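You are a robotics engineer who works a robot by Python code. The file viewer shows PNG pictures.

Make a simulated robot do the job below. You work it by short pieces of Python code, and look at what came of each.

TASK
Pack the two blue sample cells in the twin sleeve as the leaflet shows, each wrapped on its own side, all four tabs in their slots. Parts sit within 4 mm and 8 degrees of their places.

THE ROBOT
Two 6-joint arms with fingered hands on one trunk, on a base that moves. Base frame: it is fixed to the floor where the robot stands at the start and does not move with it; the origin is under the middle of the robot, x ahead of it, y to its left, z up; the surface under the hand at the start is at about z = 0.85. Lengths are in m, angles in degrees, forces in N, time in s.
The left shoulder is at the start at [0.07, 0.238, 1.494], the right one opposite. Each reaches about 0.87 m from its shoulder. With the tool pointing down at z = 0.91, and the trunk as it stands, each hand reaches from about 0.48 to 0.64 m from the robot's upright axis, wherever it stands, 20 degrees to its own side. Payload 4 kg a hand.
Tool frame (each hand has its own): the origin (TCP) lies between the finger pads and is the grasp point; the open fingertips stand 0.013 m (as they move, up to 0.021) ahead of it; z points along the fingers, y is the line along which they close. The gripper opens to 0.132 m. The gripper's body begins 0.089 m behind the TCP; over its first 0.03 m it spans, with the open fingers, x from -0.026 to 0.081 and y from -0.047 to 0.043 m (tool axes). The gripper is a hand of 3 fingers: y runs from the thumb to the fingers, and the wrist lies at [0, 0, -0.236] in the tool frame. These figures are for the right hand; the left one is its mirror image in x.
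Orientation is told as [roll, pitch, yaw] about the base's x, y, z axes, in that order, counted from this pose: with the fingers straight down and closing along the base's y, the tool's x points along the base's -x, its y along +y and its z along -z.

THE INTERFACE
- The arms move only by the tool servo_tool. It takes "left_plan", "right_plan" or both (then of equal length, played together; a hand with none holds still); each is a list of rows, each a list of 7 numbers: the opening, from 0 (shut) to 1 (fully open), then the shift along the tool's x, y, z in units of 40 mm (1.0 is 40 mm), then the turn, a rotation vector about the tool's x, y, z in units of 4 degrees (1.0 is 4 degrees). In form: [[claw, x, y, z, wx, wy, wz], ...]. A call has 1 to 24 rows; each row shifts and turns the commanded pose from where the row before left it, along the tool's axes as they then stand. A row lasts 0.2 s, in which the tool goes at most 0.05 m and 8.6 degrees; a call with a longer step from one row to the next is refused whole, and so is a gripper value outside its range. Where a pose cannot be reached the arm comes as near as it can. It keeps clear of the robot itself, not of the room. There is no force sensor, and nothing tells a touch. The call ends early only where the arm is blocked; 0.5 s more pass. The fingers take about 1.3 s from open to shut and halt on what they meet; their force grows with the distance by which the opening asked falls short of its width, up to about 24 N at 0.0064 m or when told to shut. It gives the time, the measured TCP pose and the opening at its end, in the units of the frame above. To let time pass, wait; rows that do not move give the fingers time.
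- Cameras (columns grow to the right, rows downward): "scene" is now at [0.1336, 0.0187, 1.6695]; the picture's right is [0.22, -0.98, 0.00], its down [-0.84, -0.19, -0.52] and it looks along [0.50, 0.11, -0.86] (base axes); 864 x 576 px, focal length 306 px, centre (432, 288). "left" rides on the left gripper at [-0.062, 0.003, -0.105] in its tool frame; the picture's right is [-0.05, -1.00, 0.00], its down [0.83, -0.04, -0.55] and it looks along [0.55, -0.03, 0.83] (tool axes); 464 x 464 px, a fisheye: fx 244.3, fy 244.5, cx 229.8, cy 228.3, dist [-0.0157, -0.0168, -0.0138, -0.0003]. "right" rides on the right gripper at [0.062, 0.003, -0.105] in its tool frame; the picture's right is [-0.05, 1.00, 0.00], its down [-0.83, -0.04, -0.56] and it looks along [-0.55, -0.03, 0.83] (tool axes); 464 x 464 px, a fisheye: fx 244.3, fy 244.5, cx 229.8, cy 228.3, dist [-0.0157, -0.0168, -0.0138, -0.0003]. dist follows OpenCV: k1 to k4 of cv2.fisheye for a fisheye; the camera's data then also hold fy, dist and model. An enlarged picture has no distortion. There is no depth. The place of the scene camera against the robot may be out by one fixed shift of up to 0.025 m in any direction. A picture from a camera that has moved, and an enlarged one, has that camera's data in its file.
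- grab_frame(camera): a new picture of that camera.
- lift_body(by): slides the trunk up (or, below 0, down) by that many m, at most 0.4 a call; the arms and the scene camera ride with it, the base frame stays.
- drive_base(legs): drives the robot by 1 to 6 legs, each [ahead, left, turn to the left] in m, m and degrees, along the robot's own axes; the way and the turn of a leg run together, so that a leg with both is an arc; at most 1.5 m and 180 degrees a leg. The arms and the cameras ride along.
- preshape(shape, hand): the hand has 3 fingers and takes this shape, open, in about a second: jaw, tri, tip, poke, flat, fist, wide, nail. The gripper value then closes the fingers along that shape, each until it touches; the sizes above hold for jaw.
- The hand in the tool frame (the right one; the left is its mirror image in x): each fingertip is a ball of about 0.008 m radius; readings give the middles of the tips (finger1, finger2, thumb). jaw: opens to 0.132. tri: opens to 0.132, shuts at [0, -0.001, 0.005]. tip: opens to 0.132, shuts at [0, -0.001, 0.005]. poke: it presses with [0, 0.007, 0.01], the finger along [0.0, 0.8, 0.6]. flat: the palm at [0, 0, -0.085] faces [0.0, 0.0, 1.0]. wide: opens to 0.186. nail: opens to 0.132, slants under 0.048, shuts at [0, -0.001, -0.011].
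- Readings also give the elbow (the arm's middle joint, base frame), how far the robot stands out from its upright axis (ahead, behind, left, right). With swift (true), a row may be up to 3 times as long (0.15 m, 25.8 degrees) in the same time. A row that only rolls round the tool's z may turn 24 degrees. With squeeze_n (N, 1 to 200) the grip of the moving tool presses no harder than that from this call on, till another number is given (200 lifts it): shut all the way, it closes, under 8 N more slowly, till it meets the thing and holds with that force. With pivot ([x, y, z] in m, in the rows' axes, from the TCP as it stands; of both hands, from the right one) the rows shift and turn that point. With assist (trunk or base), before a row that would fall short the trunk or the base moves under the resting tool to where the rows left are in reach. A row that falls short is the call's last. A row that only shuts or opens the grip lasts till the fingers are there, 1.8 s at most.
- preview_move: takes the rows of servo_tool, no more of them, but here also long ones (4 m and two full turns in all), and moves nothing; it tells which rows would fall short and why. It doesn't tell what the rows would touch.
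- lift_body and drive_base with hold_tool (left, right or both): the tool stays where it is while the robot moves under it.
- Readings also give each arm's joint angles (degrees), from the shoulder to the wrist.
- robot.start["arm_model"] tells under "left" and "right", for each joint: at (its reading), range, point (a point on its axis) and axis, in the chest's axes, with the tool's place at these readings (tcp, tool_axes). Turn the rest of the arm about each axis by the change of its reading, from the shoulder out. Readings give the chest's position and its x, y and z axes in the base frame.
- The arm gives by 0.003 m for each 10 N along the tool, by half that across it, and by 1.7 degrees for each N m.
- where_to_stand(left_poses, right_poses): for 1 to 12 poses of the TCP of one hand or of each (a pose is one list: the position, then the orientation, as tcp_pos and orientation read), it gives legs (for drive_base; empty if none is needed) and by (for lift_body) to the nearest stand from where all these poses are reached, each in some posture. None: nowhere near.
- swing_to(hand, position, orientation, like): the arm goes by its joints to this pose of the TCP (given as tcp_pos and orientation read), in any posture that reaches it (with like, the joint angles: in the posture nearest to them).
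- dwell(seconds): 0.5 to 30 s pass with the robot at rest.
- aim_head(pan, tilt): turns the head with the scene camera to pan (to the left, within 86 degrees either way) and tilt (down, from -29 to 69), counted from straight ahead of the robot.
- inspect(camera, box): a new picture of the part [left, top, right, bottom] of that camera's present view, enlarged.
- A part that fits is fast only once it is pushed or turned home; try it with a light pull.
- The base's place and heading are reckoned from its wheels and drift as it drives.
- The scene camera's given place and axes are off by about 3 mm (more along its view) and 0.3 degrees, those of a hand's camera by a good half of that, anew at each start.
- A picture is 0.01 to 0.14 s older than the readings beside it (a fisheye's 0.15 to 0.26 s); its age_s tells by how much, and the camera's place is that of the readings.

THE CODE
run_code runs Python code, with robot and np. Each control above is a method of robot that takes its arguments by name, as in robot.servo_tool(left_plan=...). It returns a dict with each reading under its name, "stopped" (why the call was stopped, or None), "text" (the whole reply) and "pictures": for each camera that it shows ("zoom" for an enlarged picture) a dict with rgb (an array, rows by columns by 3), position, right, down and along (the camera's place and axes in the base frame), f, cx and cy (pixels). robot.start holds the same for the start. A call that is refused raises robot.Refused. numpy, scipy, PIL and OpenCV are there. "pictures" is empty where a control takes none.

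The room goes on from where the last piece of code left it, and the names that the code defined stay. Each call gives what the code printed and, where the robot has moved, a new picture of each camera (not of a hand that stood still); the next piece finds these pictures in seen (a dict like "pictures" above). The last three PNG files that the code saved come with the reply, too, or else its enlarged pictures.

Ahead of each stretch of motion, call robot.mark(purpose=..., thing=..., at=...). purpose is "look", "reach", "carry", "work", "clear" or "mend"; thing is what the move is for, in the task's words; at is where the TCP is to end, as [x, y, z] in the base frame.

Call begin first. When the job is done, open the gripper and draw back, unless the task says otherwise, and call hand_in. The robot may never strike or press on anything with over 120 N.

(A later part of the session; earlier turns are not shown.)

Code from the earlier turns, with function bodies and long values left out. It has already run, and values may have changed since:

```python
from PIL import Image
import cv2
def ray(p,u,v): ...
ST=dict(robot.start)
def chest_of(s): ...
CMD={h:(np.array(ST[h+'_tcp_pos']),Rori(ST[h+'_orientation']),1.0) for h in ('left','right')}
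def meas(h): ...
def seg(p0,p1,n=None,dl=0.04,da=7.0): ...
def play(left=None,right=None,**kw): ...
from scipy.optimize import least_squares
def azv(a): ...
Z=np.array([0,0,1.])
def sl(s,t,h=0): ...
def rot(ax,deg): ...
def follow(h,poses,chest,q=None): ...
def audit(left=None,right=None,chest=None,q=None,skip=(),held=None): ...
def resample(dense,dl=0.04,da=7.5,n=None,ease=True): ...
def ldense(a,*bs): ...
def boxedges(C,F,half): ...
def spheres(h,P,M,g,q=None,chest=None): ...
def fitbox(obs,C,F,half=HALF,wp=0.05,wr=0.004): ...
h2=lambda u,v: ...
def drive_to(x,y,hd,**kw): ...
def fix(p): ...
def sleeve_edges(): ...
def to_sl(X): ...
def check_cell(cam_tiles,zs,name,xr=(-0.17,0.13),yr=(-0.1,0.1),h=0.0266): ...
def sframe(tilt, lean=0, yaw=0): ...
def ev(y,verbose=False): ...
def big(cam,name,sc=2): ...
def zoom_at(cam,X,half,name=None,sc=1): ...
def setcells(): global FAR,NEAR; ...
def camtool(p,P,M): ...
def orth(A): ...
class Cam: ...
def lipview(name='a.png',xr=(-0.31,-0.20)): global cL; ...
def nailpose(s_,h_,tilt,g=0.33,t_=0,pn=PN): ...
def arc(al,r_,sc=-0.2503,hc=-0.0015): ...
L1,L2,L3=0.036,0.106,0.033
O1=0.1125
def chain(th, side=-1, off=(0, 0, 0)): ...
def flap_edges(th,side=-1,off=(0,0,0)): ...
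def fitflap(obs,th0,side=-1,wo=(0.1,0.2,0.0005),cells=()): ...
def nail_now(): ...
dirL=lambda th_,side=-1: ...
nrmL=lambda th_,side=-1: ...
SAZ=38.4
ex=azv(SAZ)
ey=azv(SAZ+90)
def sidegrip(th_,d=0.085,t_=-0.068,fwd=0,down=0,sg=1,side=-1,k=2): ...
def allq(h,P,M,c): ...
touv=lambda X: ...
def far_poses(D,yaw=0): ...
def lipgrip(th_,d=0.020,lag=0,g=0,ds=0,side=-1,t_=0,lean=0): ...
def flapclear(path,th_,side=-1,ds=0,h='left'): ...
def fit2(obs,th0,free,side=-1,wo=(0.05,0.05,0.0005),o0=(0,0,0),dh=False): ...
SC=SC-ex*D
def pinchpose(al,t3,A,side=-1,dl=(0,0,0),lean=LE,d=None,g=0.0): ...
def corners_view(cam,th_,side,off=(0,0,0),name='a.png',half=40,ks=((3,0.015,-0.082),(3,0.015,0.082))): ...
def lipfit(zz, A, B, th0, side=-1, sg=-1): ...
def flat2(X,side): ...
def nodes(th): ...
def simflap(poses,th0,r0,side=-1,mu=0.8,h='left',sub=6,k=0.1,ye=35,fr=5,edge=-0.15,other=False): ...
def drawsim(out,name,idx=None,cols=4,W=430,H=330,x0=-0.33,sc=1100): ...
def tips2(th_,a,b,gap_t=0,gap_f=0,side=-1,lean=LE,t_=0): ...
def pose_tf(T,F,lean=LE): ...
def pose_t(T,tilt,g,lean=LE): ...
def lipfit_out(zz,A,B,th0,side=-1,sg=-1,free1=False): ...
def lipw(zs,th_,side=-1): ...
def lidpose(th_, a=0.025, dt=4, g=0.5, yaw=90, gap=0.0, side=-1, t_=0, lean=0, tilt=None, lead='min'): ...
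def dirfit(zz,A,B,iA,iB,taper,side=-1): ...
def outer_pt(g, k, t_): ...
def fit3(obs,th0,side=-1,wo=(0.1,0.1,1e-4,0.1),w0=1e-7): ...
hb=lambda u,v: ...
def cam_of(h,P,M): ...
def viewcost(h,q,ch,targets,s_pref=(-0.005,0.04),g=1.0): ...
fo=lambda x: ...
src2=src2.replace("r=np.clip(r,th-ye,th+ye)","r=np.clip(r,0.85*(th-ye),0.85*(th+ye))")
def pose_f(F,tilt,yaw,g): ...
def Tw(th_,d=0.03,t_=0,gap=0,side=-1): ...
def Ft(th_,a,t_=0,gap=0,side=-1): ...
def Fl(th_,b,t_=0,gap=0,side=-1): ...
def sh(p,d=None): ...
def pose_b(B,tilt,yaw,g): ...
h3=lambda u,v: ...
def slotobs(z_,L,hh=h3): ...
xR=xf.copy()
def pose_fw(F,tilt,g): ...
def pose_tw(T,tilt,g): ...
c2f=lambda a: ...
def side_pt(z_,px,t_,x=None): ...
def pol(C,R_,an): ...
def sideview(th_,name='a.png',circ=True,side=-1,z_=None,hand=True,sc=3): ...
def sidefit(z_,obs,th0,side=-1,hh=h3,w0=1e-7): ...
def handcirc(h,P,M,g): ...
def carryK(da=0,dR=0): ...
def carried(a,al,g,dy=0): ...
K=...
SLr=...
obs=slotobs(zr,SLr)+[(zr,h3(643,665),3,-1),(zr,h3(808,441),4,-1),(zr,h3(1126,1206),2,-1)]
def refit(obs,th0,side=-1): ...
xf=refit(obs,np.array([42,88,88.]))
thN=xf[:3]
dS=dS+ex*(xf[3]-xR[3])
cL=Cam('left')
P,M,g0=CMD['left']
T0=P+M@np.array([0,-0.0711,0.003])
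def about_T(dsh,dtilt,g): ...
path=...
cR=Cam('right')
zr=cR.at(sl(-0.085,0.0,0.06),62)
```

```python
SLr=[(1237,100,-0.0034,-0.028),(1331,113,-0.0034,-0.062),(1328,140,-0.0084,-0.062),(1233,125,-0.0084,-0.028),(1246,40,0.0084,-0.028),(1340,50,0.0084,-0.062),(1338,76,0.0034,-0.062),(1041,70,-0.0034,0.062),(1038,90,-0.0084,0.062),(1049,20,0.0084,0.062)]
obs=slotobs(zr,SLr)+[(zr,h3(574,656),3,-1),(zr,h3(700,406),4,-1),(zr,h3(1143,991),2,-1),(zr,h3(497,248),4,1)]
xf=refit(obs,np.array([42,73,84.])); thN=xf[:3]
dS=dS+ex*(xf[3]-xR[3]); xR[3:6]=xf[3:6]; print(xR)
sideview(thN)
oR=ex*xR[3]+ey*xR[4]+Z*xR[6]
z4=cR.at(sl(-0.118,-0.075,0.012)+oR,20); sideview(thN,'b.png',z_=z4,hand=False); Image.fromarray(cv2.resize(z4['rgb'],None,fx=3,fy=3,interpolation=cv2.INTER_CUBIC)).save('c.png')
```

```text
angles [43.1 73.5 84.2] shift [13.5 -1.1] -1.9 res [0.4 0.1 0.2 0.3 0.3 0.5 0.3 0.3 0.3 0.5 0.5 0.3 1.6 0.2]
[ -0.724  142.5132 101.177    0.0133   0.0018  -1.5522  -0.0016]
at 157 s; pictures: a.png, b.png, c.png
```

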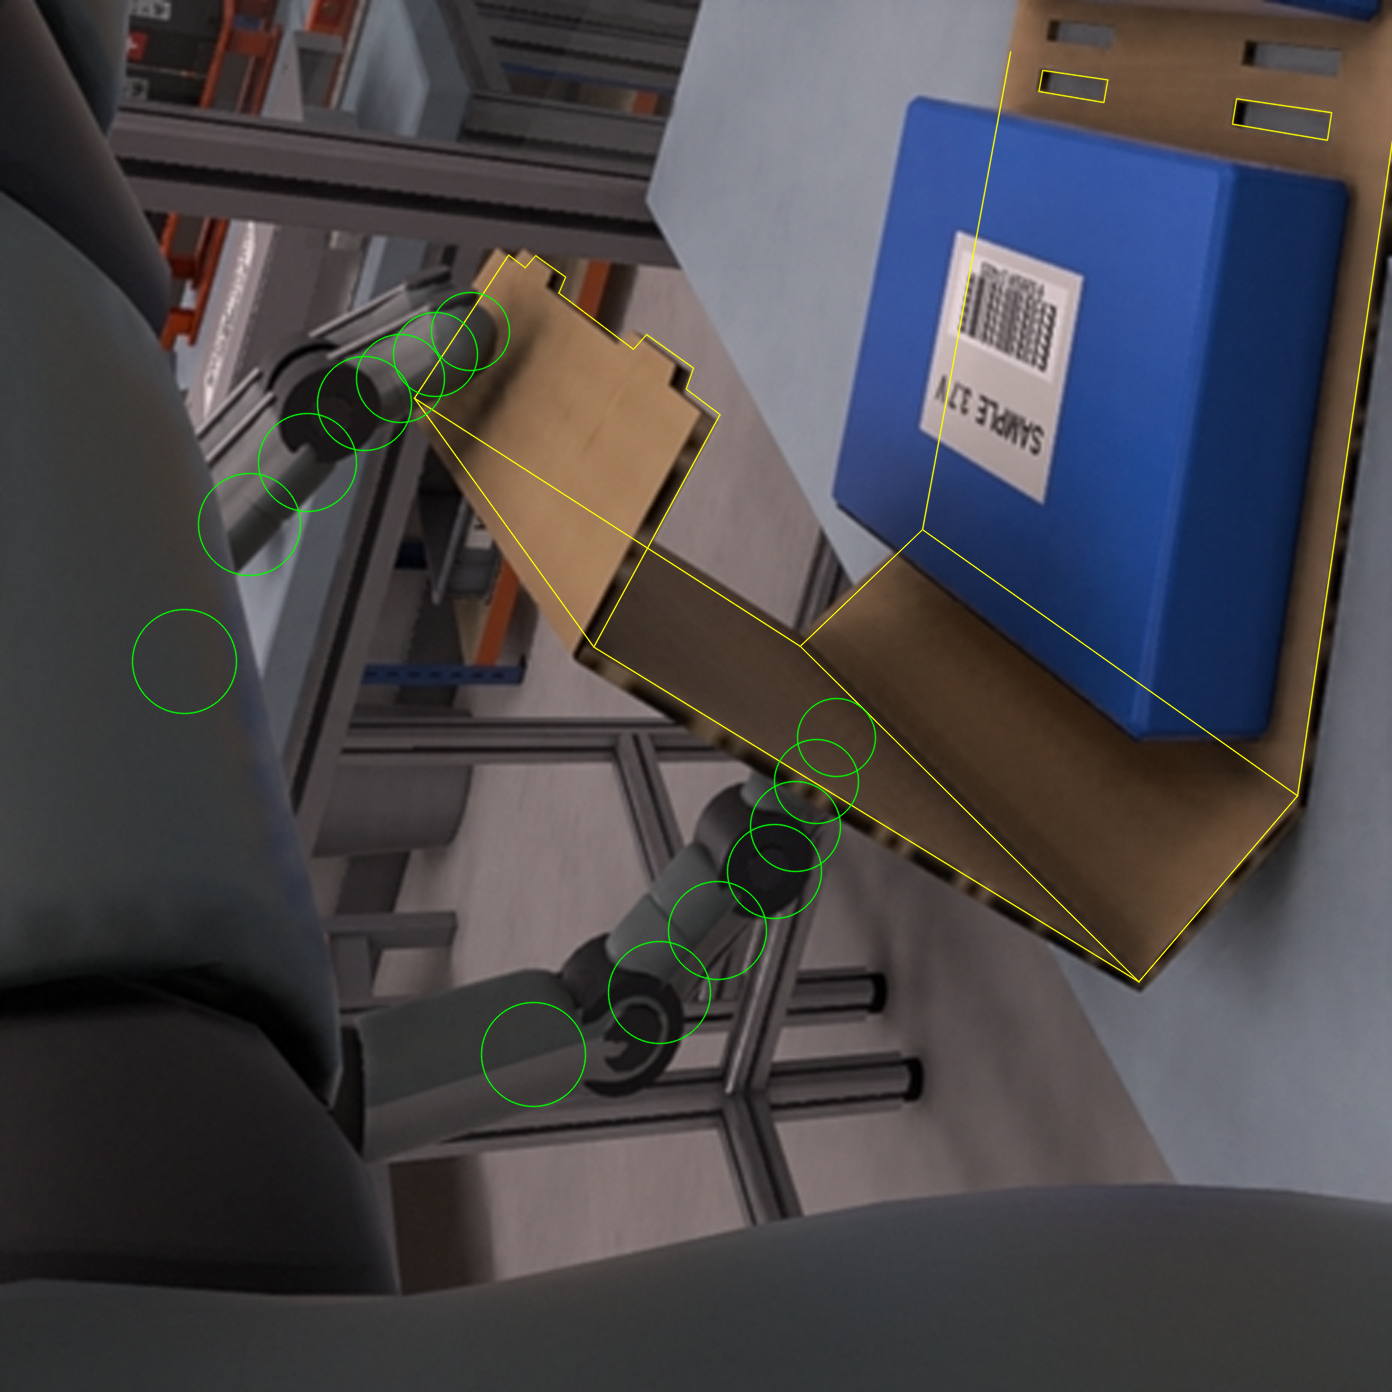

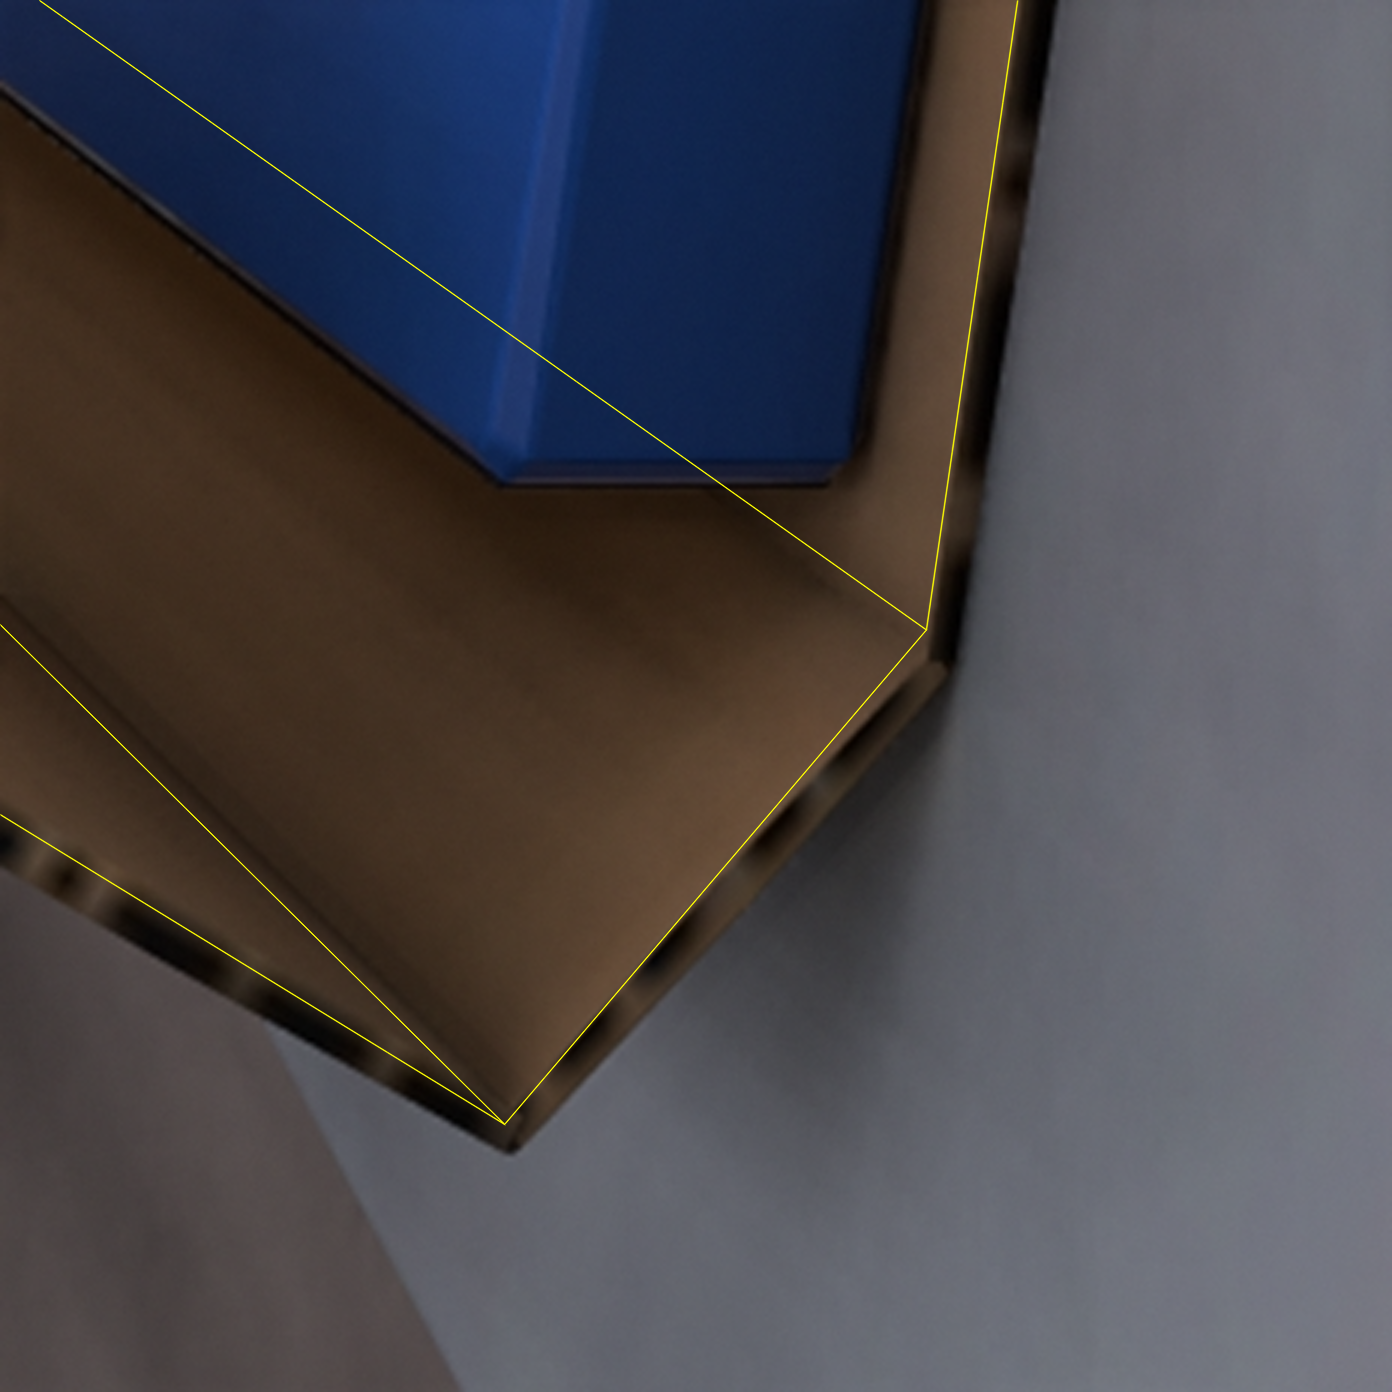

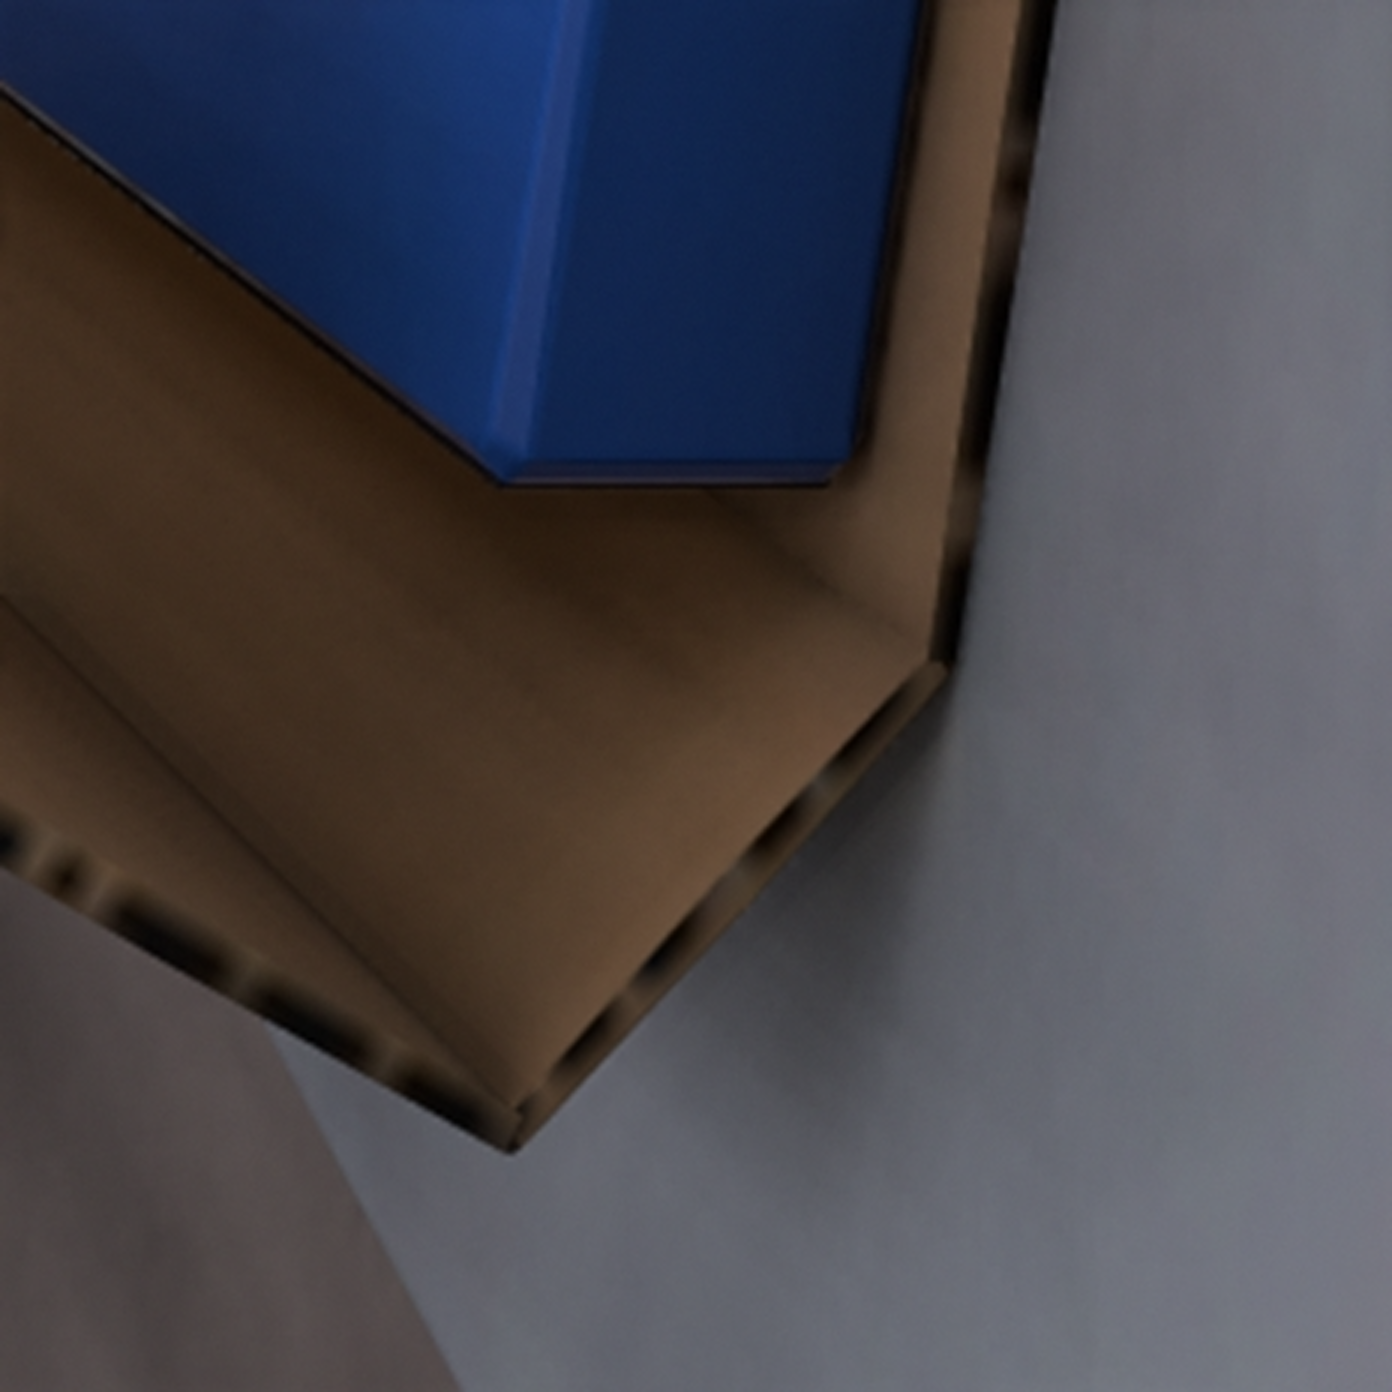

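```python
L2=0.1065; LL=np.array([L1,L2,L3+0.002])
def chain(th,side=-1,off=(0,0,0)):
    e=azv(SAZ+off[2])*side; w=azv(SAZ+off[2]+90); c=SC+azv(SAZ)*off[0]+azv(SAZ+90)*off[1]-Z*0.0015
    a=np.radians(np.cumsum([0]+list(th))); dirs=[e*np.cos(x)+Z*np.sin(x) for x in a]; o=[c]
    for k,l in enumerate((O1,L1,L2)): o.append(o[-1]+dirs[k]*l)
    nrm=[-e*np.sin(x)+Z*np.cos(x) for x in a]
    return lambda k,d,t,n=0: o[k]+dirs[k]*d+w*t+nrm[k]*(n+0.0015)
def outer_pt(g,k,t_):
    if k==4: return g(3,L3,t_*0.0795,-0.003)
    Lp=(O1,L1,L2)[k-1]; c=g(k,0,t_*0.082,-0.0015); b=g(k,0,t_*0.082,-1.0015)+g(k-1,Lp,t_*0.082,-1.0015)-2*c; return c+b*0.0017/np.linalg.norm(b)
def nodes(th):
    a=np.cumsum(th); d=np.stack([-np.cos(a),np.sin(a)],1); n=np.stack([np.sin(a),np.cos(a)],1)
    o=np.vstack([[-O1,-0.0015],np.array([-O1,-0.0015])+np.cumsum(d*LL[:,None],0)]); return o,d,n
src3=src2.replace("(o[:3]-n*0.0015)[None]","o[:3][None]").replace("for m in (0,0.003)","for m in (-0.0015,0.0015)"); exec(src3)
# move the sleeve frame to where the right camera sees it
obs=slotobs(zr,SLr)+[(zr,h3(574,656),3,-1),(zr,h3(700,406),4,-1),(zr,h3(1143,991),2,-1),(zr,h3(497,248),4,1),(z4,h3(950,668),1,-1),(z4,h3(512,1153),2,-1)]
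xf=fit3(obs,np.array([45,72,84.]),wo=(0.01,0.01,1e-5,0.05)); thN=xf[:3]; xR=xf.copy()
sideview(thN,hand=False); sideview(thN,'b.png',z_=z4,hand=False)
Pm,Mm=meas('left'); oR=ex*xR[3]+ey*xR[4]+Z*xR[6]
print([to_sl(Pm+Mm@np.array(t_)-oR).round(1) for t_ in ST['left_fingertips']]); print(side_pt(zr,h3(462,340),0.017))
```

```text
angles [45.  71.1 83.2] off [13.1  0.2 -0.6] -1.7 res [0.3 0.2 0.4 0.3 0.1 0.3 0.2 0.1 0.2 0.4 0.3 0.4 0.5 0.4 1.1 0.2]
[array([-67.6,  16.9, 124.5]), array([-67.4,  41.3, 126. ]), array([-141.1,   29.8,   33.1])]
[-68.5321  17.     125.0025]
at 157 s; pictures: a.png, b.png
```

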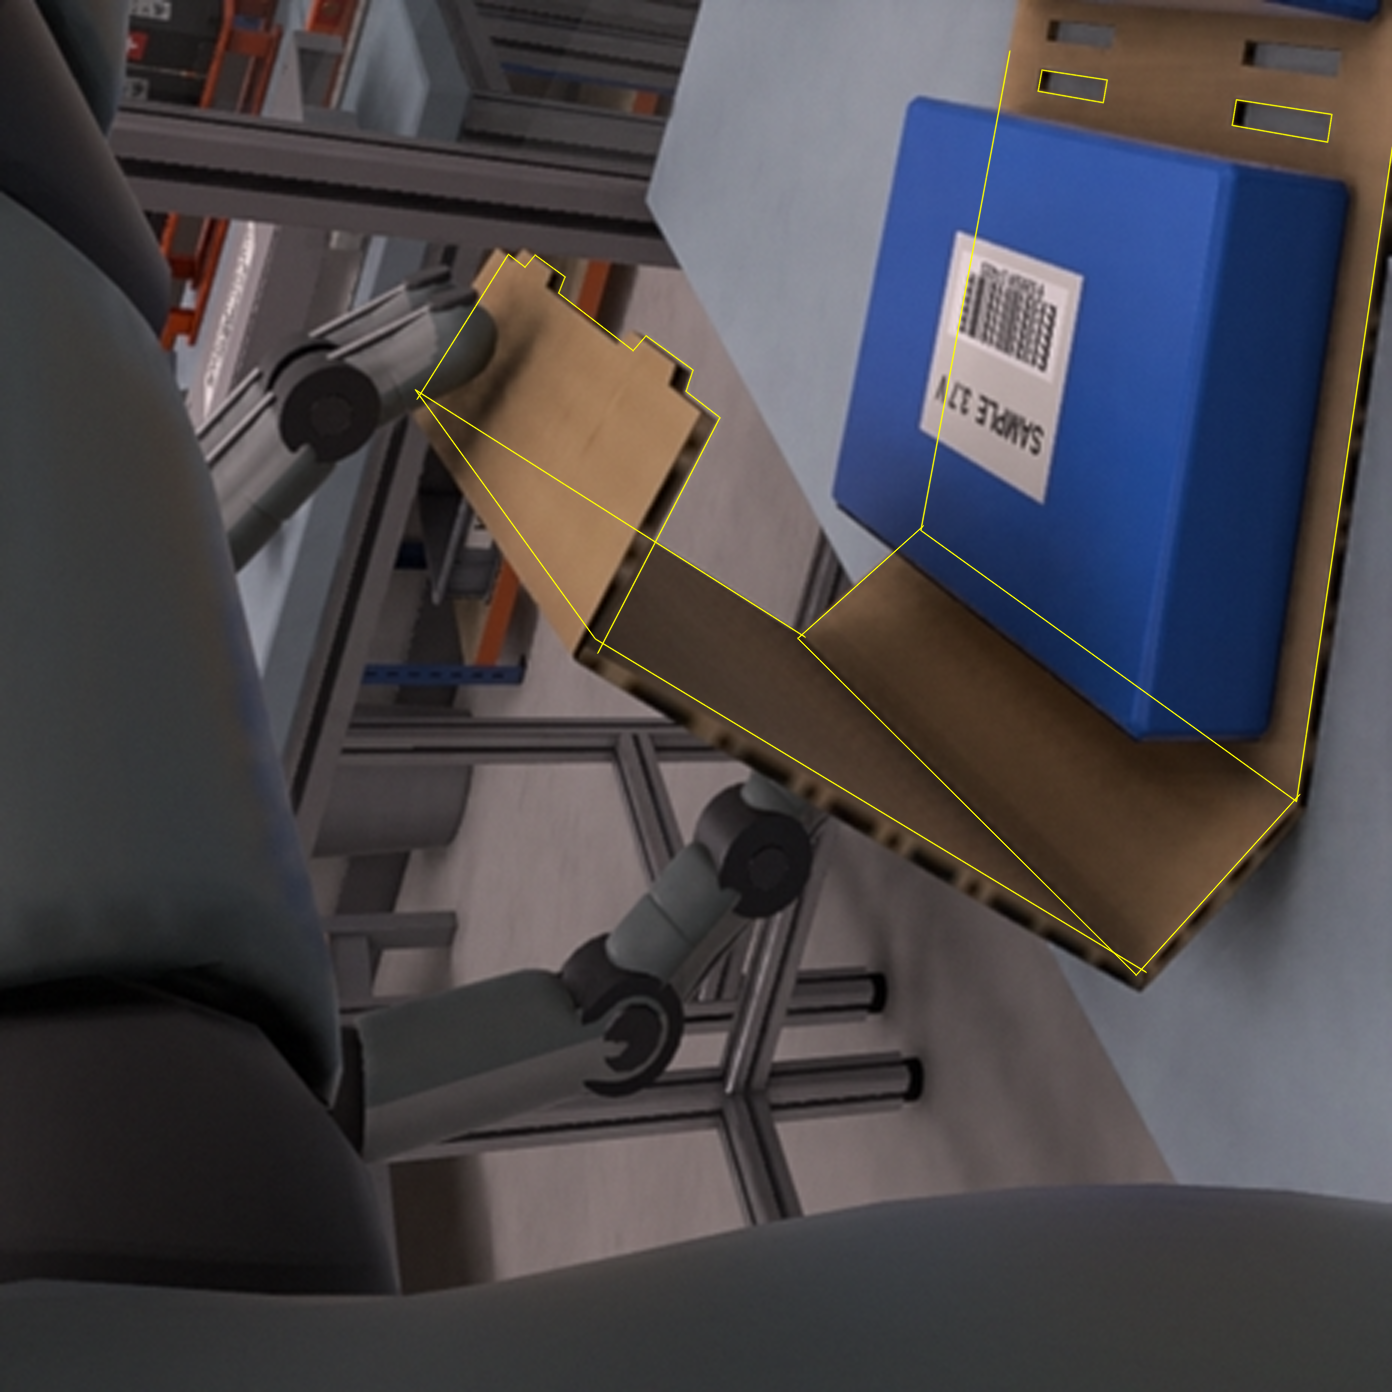

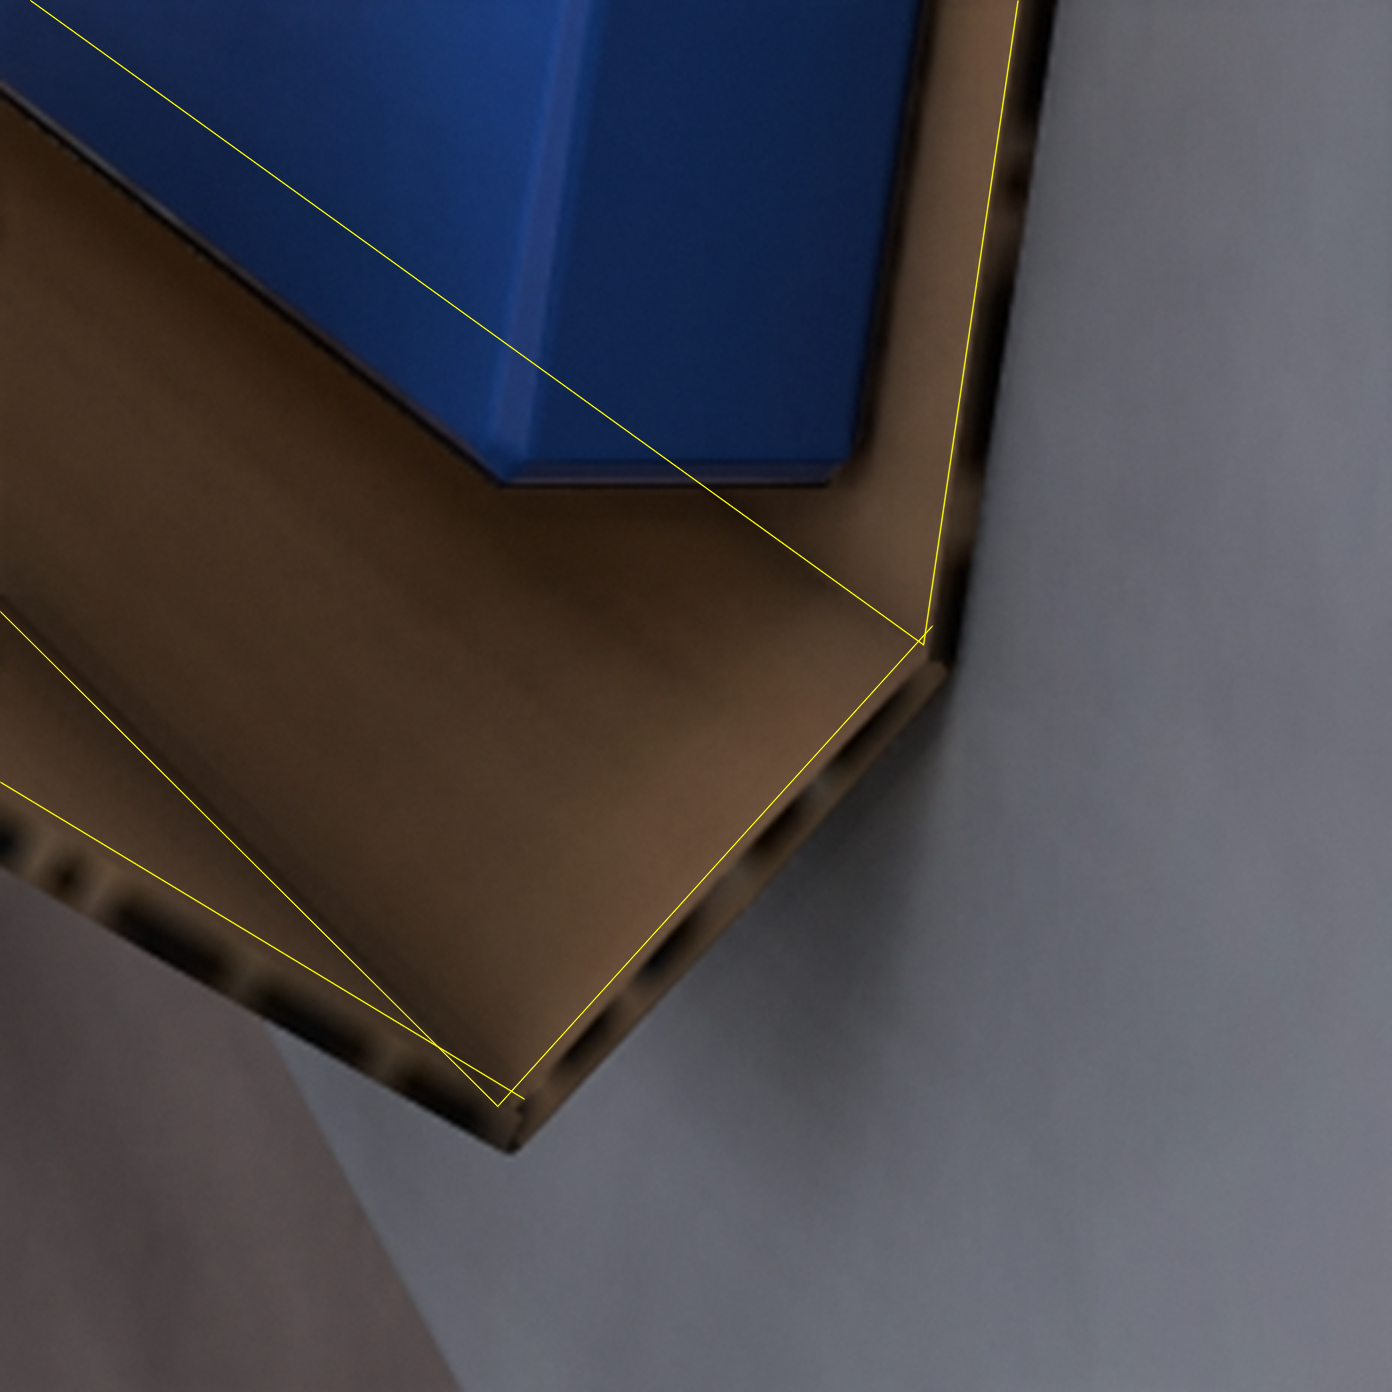

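```python
def rebase():
    global SC,SAZ,ex,ey,xR
    SC=SC+ex*xR[3]+ey*xR[4]+Z*xR[6]; SAZ=SAZ+xR[5]; ex=azv(SAZ); ey=azv(SAZ+90); xR=xR.copy(); xR[3:]=0; setcells(); print('SC',SC,SAZ,touv(SC))
rebase()
Pm,Mm=meas('left'); P,M,g0=CMD['left']; dS=P-Pm; print('cmd-meas',(dS@ex*1000).round(1),(dS[2]*1000).round(1))
tt=0.030
def S2(s_,h_): return sl(s_,tt,h_)
cur=(Pm,M,g0); Tn=Pm+M@np.array([0,-(g0*0.066+0.008),0.004]); print('nominal thumb',to_sl(Tn))
K=[cur,pose_tw(S2(-0.1405,0.036),60,0.75),pose_tw(S2(-0.141,0.036),68,0.72),pose_tw(S2(-0.141,0.036),69,0.5)]
for th_ in ([45,85,83],[46,100,83]): K.append(pose_tf(S2(-0.142,0.0355),Ft(th_,0.016,tt),0))
K+=[pose_tf(S2(-0.151,0.026),Ft([45,103,83],0.016,tt),0),pose_tf(S2(-0.149,0.014),Ft([45,103,83],0.016,tt),0)]
for th_ in ([50,101,83],[60,98,83],[70,95,83],[78,93,83],[82,94,83],[83,96,83]): K.append(pose_tf(Tw(th_,0.031,tt,0.001),Ft(th_,0.016,tt),0))
print([(round(np.degrees(np.arcsin(p[1][:,2]@ex))),round(float(p[2]),2)) for p in K])
for mu,r1 in ((0.5,12),(1.2,12),(1.0,35)):
    out=simflap(K,thN,[r1,71,83],mu=mu,k=(0.2,0.13,0.13),edge=-0.16,ye=28); print(mu,r1,[tuple(o[0].round().astype(int).tolist()) for o in out],out[-1][1].round())
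    if r1==12: drawsim(out,'a.png')
audit(left=resample(ldense(*K),0.02,6),skip=('cellF',))
```

```text
SC [0.4677 0.0868 0.8524] 36.67848330107044 (0.464, -0.103)
cmd-meas 2.0 -4.0
nominal thumb [-139.5683   24.9365   37.4394]
[(52, 0.75), (60, 0.75), (68, 0.72), (69, 0.5), (49, 0.52), (33, 0.55), (32, 0.64), (39, 0.68), (38, 0.65), (31, 0.65), (24, 0.65), (17, 0.65), (13, 0.65), (10, 0.65)]
0.5 12 [(44, 80, 83), (35, 91, 83), (34, 91, 83), (34, 91, 83), (32, 98, 83), (37, 109, 83), (36, 111, 83), (39, 109, 83), (49, 102, 83), (59, 99, 83), (69, 96, 83), (77, 94, 83), (81, 95, 83), (82, 97, 83)] [46. 71. 83.]
1.2 12 [(45, 80, 83), (42, 84, 83), (41, 84, 83), (40, 84, 83), (35, 95, 83), (40, 106, 83), (39, 109, 83), (39, 109, 83), (49, 102, 83), (59, 99, 83), (69, 96, 83), (77, 94, 83), (81, 95, 83), (82, 97, 83)] [46. 71. 83.]
1.0 35 [(45, 80, 83), (42, 84, 83), (41, 83, 83), (41, 83, 83), (42, 88, 83), (48, 99, 83), (48, 101, 83), (48, 101, 83), (54, 98, 83), (60, 98, 83), (69, 96, 83), (77, 94, 83), (81, 95, 83), (82, 97, 83)] [46. 71. 83.]
left 17 rows; unreachable 0 margin -35.9 maxstep 86.0 end q [  12.    3.    0.   76. -178.   78.  183.]
  clear {'table': 0.011, 'glass': 0.299, 'leaf': 0.356, 'leafback': 0.38, 'leafbase': 0.337, 'cellN': 0.011}
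  arm-arm 0.188 at row 16
at 157 s; pictures: a.png
```

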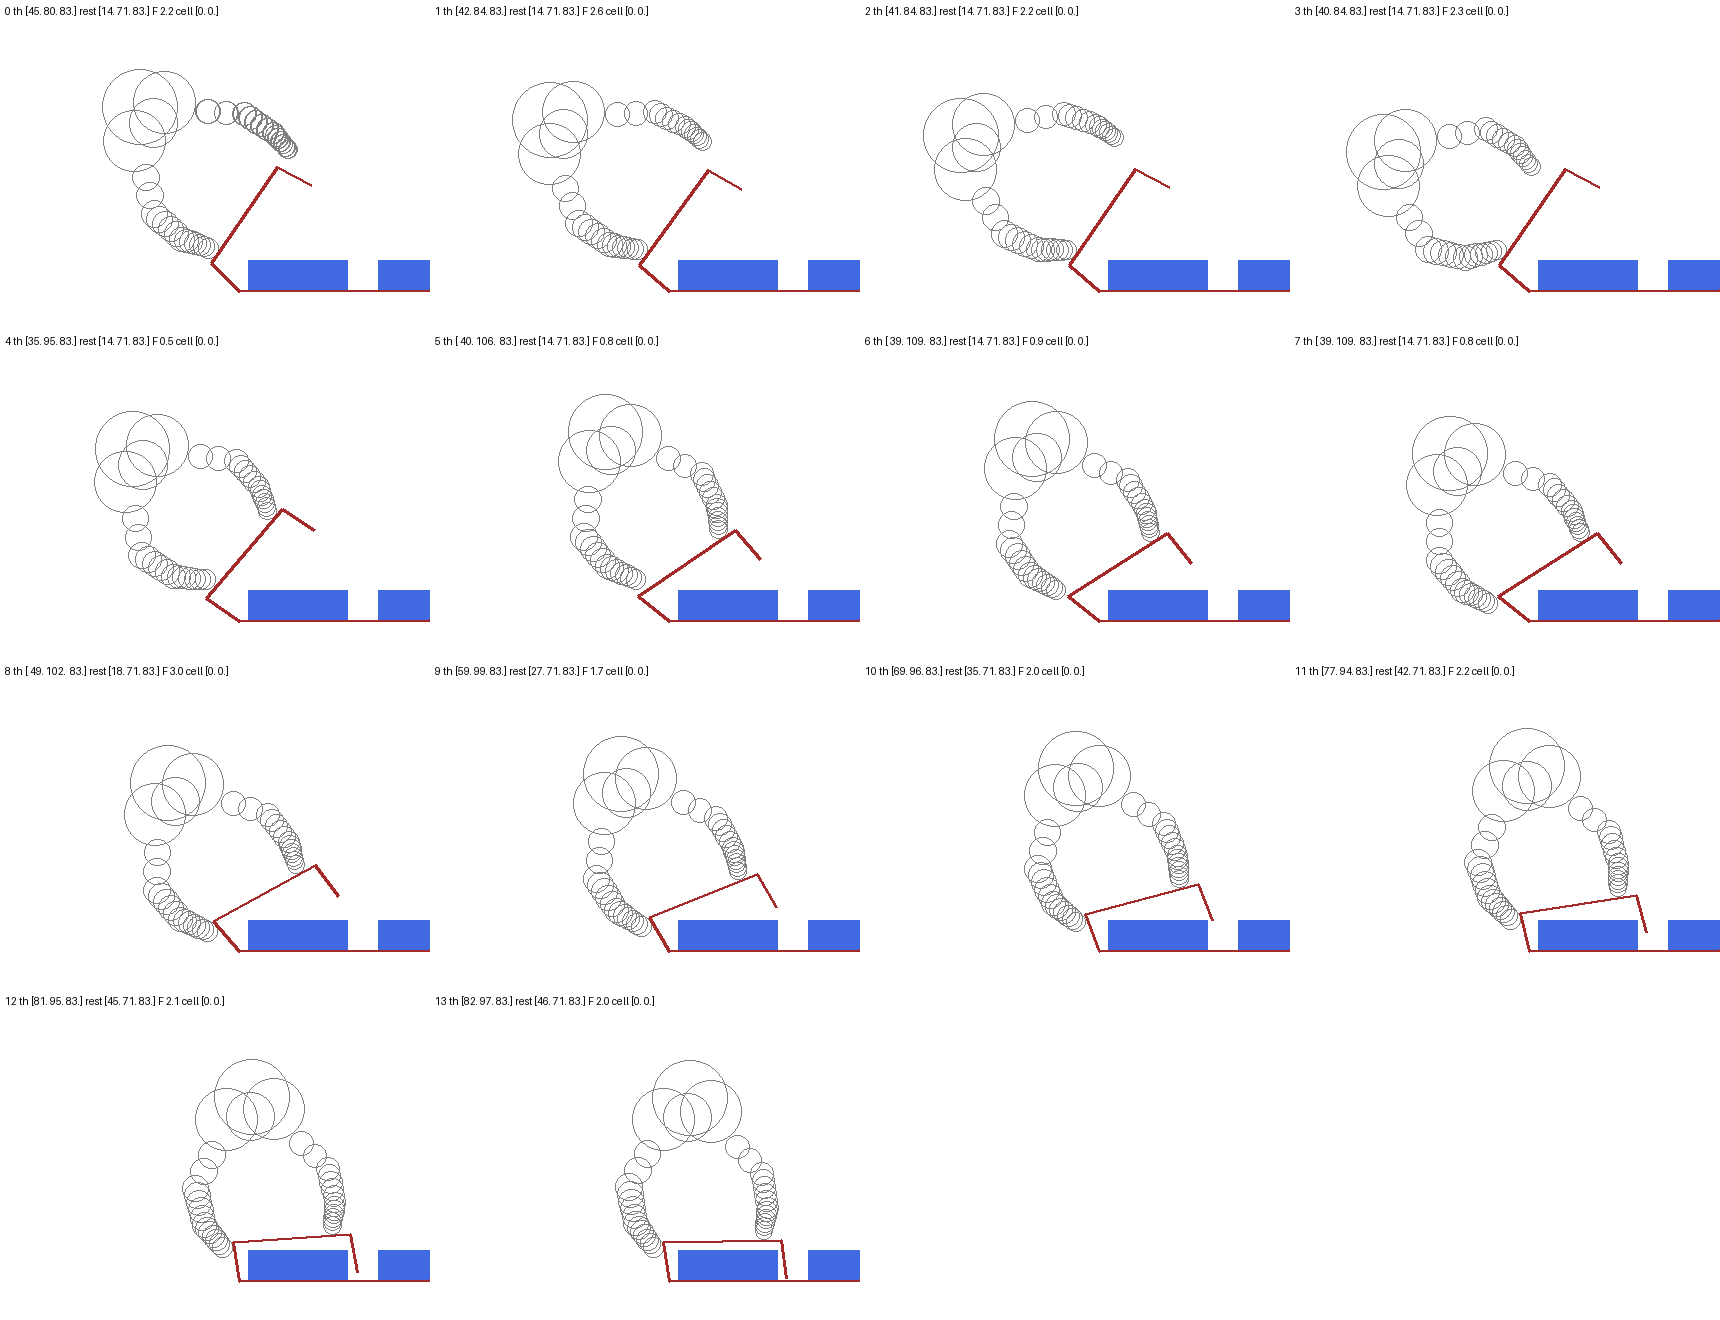

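```python
K=[cur,pose_tw(S2(-0.138,0.041),56,0.75),pose_tw(S2(-0.134,0.044),60,0.66),pose_tw(S2(-0.131,0.044),59,0.5)]
K.append(pose_tf(S2(-0.134,0.042),Ft([44,92,83],0.014,tt),0)); K.append(pose_tf(S2(-0.140,0.037),Ft([44,103,83],0.016,tt),0))
K+=[pose_tf(S2(-0.152,0.027),Ft([44,104,83],0.016,tt),0),pose_tf(S2(-0.151,0.015),Ft([44,104,83],0.018,tt),0)]
for th_ in ([50,101,83],[60,98,83],[70,95,83],[78,93,83],[82,94,83],[83,96,83]): K.append(pose_tf(Tw(th_,0.031,tt,0.001),Ft(th_,0.015,tt),0))
print([(round(np.degrees(np.arcsin(p[1][:,2]@ex))),round(float(p[2]),2)) for p in K])
for mu,r1 in ((0.5,12),(1.2,12),(1.0,35),(1.0,45)):
    out=simflap(K,thN,[r1,71,83],mu=mu,k=(0.2,0.13,0.13),edge=-0.16,ye=28); print(mu,r1,[tuple(o[0].round().astype(int).tolist()) for o in out],out[-1][1].round())
    if r1==35: drawsim(out,'a.png',idx=range(8))
pp=resample(ldense(*K[:8]),0.02,6); audit(left=pp,skip=('cellF',)); print([q.round()[4:].tolist() for q in follow('left',pp,chest_of(ST))])
```

```text
[(52, 0.75), (56, 0.75), (60, 0.66), (59, 0.5), (43, 0.46), (31, 0.52), (32, 0.64), (38, 0.67), (38, 0.65), (31, 0.65), (24, 0.66), (17, 0.66), (13, 0.66), (10, 0.66)]
0.5 12 [(44, 80, 83), (35, 90, 83), (35, 93, 83), (37, 96, 83), (30, 106, 83), (31, 114, 83), (32, 115, 83), (35, 112, 83), (49, 102, 83), (59, 99, 83), (69, 96, 83), (77, 94, 83), (81, 95, 83), (82, 97, 83)] [46. 74. 83.]
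1.2 12 [(45, 80, 83), (40, 84, 83), (42, 87, 83), (44, 90, 83), (34, 102, 83), (33, 113, 83), (33, 114, 83), (35, 113, 83), (49, 102, 83), (59, 99, 83), (69, 96, 83), (77, 94, 83), (81, 95, 83), (82, 97, 83)] [46. 76. 83.]
1.0 35 [(45, 80, 83), (45, 78, 83), (48, 79, 83), (51, 83, 83), (44, 92, 83), (46, 102, 83), (46, 102, 83), (46, 103, 83), (55, 96, 83), (60, 98, 83), (69, 96, 83), (77, 94, 83), (81, 95, 83), (82, 97, 83)] [46. 71. 83.]
1.0 45 [(45, 80, 83), (48, 74, 83), (50, 76, 83), (54, 80, 83), (51, 86, 83), (53, 94, 83), (54, 95, 83), (54, 95, 83), (61, 91, 83), (64, 94, 83), (70, 96, 83), (77, 94, 83), (81, 95, 83), (82, 97, 83)] [46. 71. 83.]
left 9 rows; unreachable 0 margin 31.9 maxstep 9.0 end q [-12.   2.   0.  96.  -1. -46.   5.]
  clear {'table': 0.01, 'glass': 0.318, 'leaf': 0.387, 'leafback': 0.422, 'leafbase': 0.383, 'cellN': 0.024}
  arm-arm 0.226 at row 6
[[-7.0, -25.0, 10.0], [-9.0, -16.0, 12.0], [-6.0, -22.0, 9.0], [-3.0, -31.0, 7.0], [-2.0, -40.0, 6.0], [-1.0, -49.0, 5.0], [0.0, -57.0, 4.0], [-0.0, -51.0, 5.0], [-1.0, -46.0, 5.0]]
at 157 s; pictures: a.png
```

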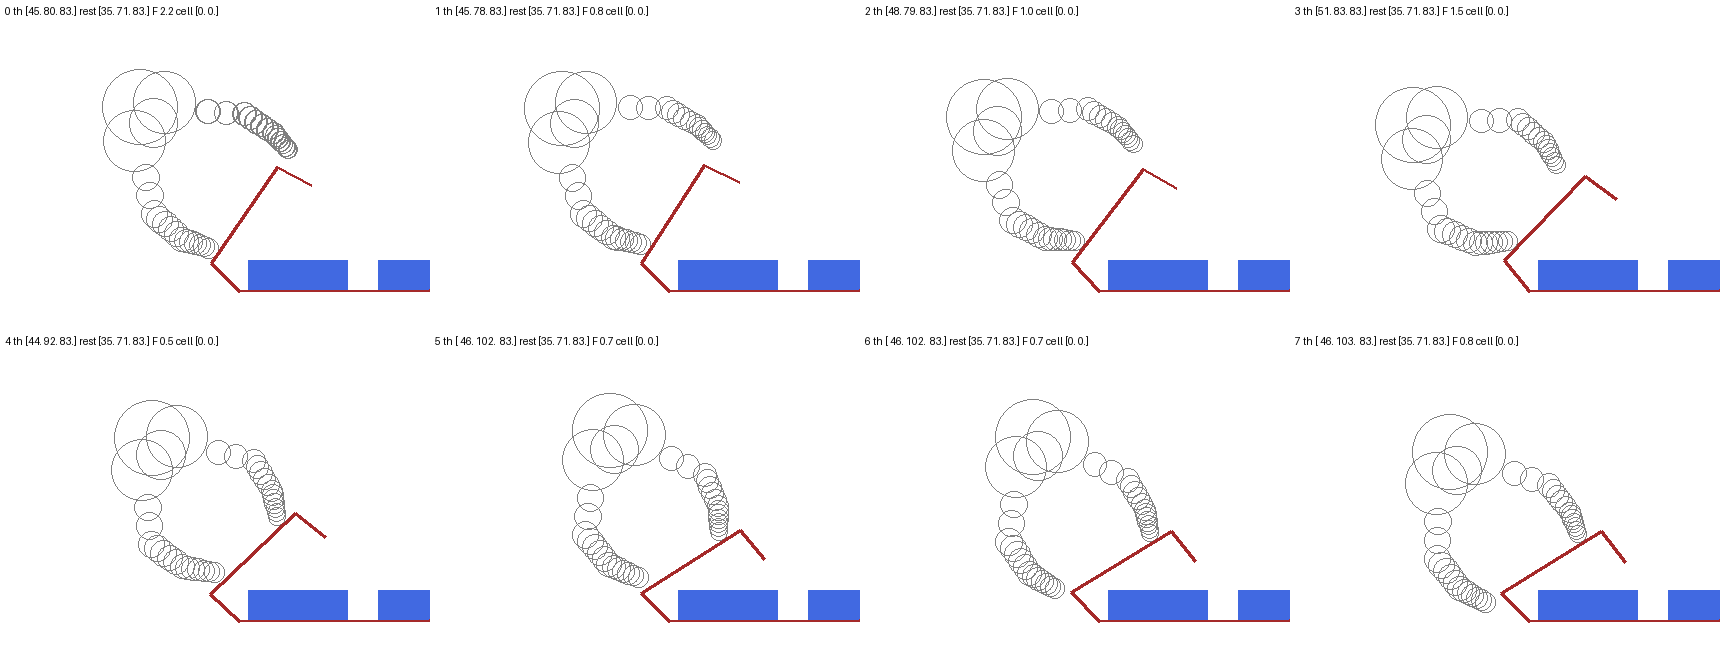

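```python
tt=0.025; dS=ex*0.001-Z*0.002
K=[sh(CMD['left'],-dS),pose_tw(S2(-0.138,0.041),56,0.70),pose_tw(S2(-0.134,0.044),60,0.57),pose_tw(S2(-0.131,0.044),59,0.44)]
K.append(pose_tf(S2(-0.135,0.042),Ft([44,90,83],0.018,tt),0)); K.append(pose_tf(S2(-0.142,0.037),Ft([44,101,83],0.019,tt),0))
K+=[pose_tf(S2(-0.153,0.027),Ft([44,103,83],0.019,tt),0),pose_tf(S2(-0.152,0.016),Ft([44,103,83],0.02,tt),0)]
K[4]=(K[4][0],K[4][1],0.44); K[7]=(K[7][0],K[7][1],0.655); K[6]=(K[6][0],K[6][1],0.62)
print([round(float(p[2]),2) for p in K])
path=K[1:4]+seg(K[3],K[4],n=3)+seg(K[4],K[5],n=2)+seg(K[5],K[6],n=2)+seg(K[6],K[7],n=1)
path=[sh(p,dS) for p in path]; print([round(float(p[2]),2) for p in path])
robot.mark(purpose='work',thing='near flap of the twin sleeve',at=list(map(float,path[-1][0])))
play(left=path,squeeze_n=200); print(ST['left_fingertips'])
def mtips():
    Pm,Mm=meas('left'); print('tips',[to_sl(Pm+Mm@np.array(t_)).round(1).tolist() for t_ in ST['left_fingertips']],'cmd-meas',(((CMD['left'][0]-Pm)@np.array([ex,ey,Z]).T)*1000).round(1))
mtips()
cR=Cam('right'); zr=cR.at(sl(-0.07,-0.04,0.035),56); sideview([44,103,83],hand=False)
```

```text
[0.75, 0.7, 0.57, 0.44, 0.44, 0.51, 0.62, 0.66]
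[0.7, 0.57, 0.44, 0.44, 0.44, 0.44, 0.47, 0.51, 0.56, 0.62, 0.66]
left at [0.3605 0.0401 0.9013] err mm [-1.4  1.   0.1] deg [ 0.2  0.1 -0.1] grip 0.0878 t 159.2
[[-0.0117, 0.0516, 0.0053], [0.0122, 0.0537, 0.0051], [0.0006, -0.0522, 0.005]]
tips [[-69.8, 14.7, 76.2], [-68.2, 38.6, 77.8], [-152.1, 27.4, 13.1]] cmd-meas [ 0.6 -1.6 -0.1]
at 159 s; pictures: scene, left, a.png
```

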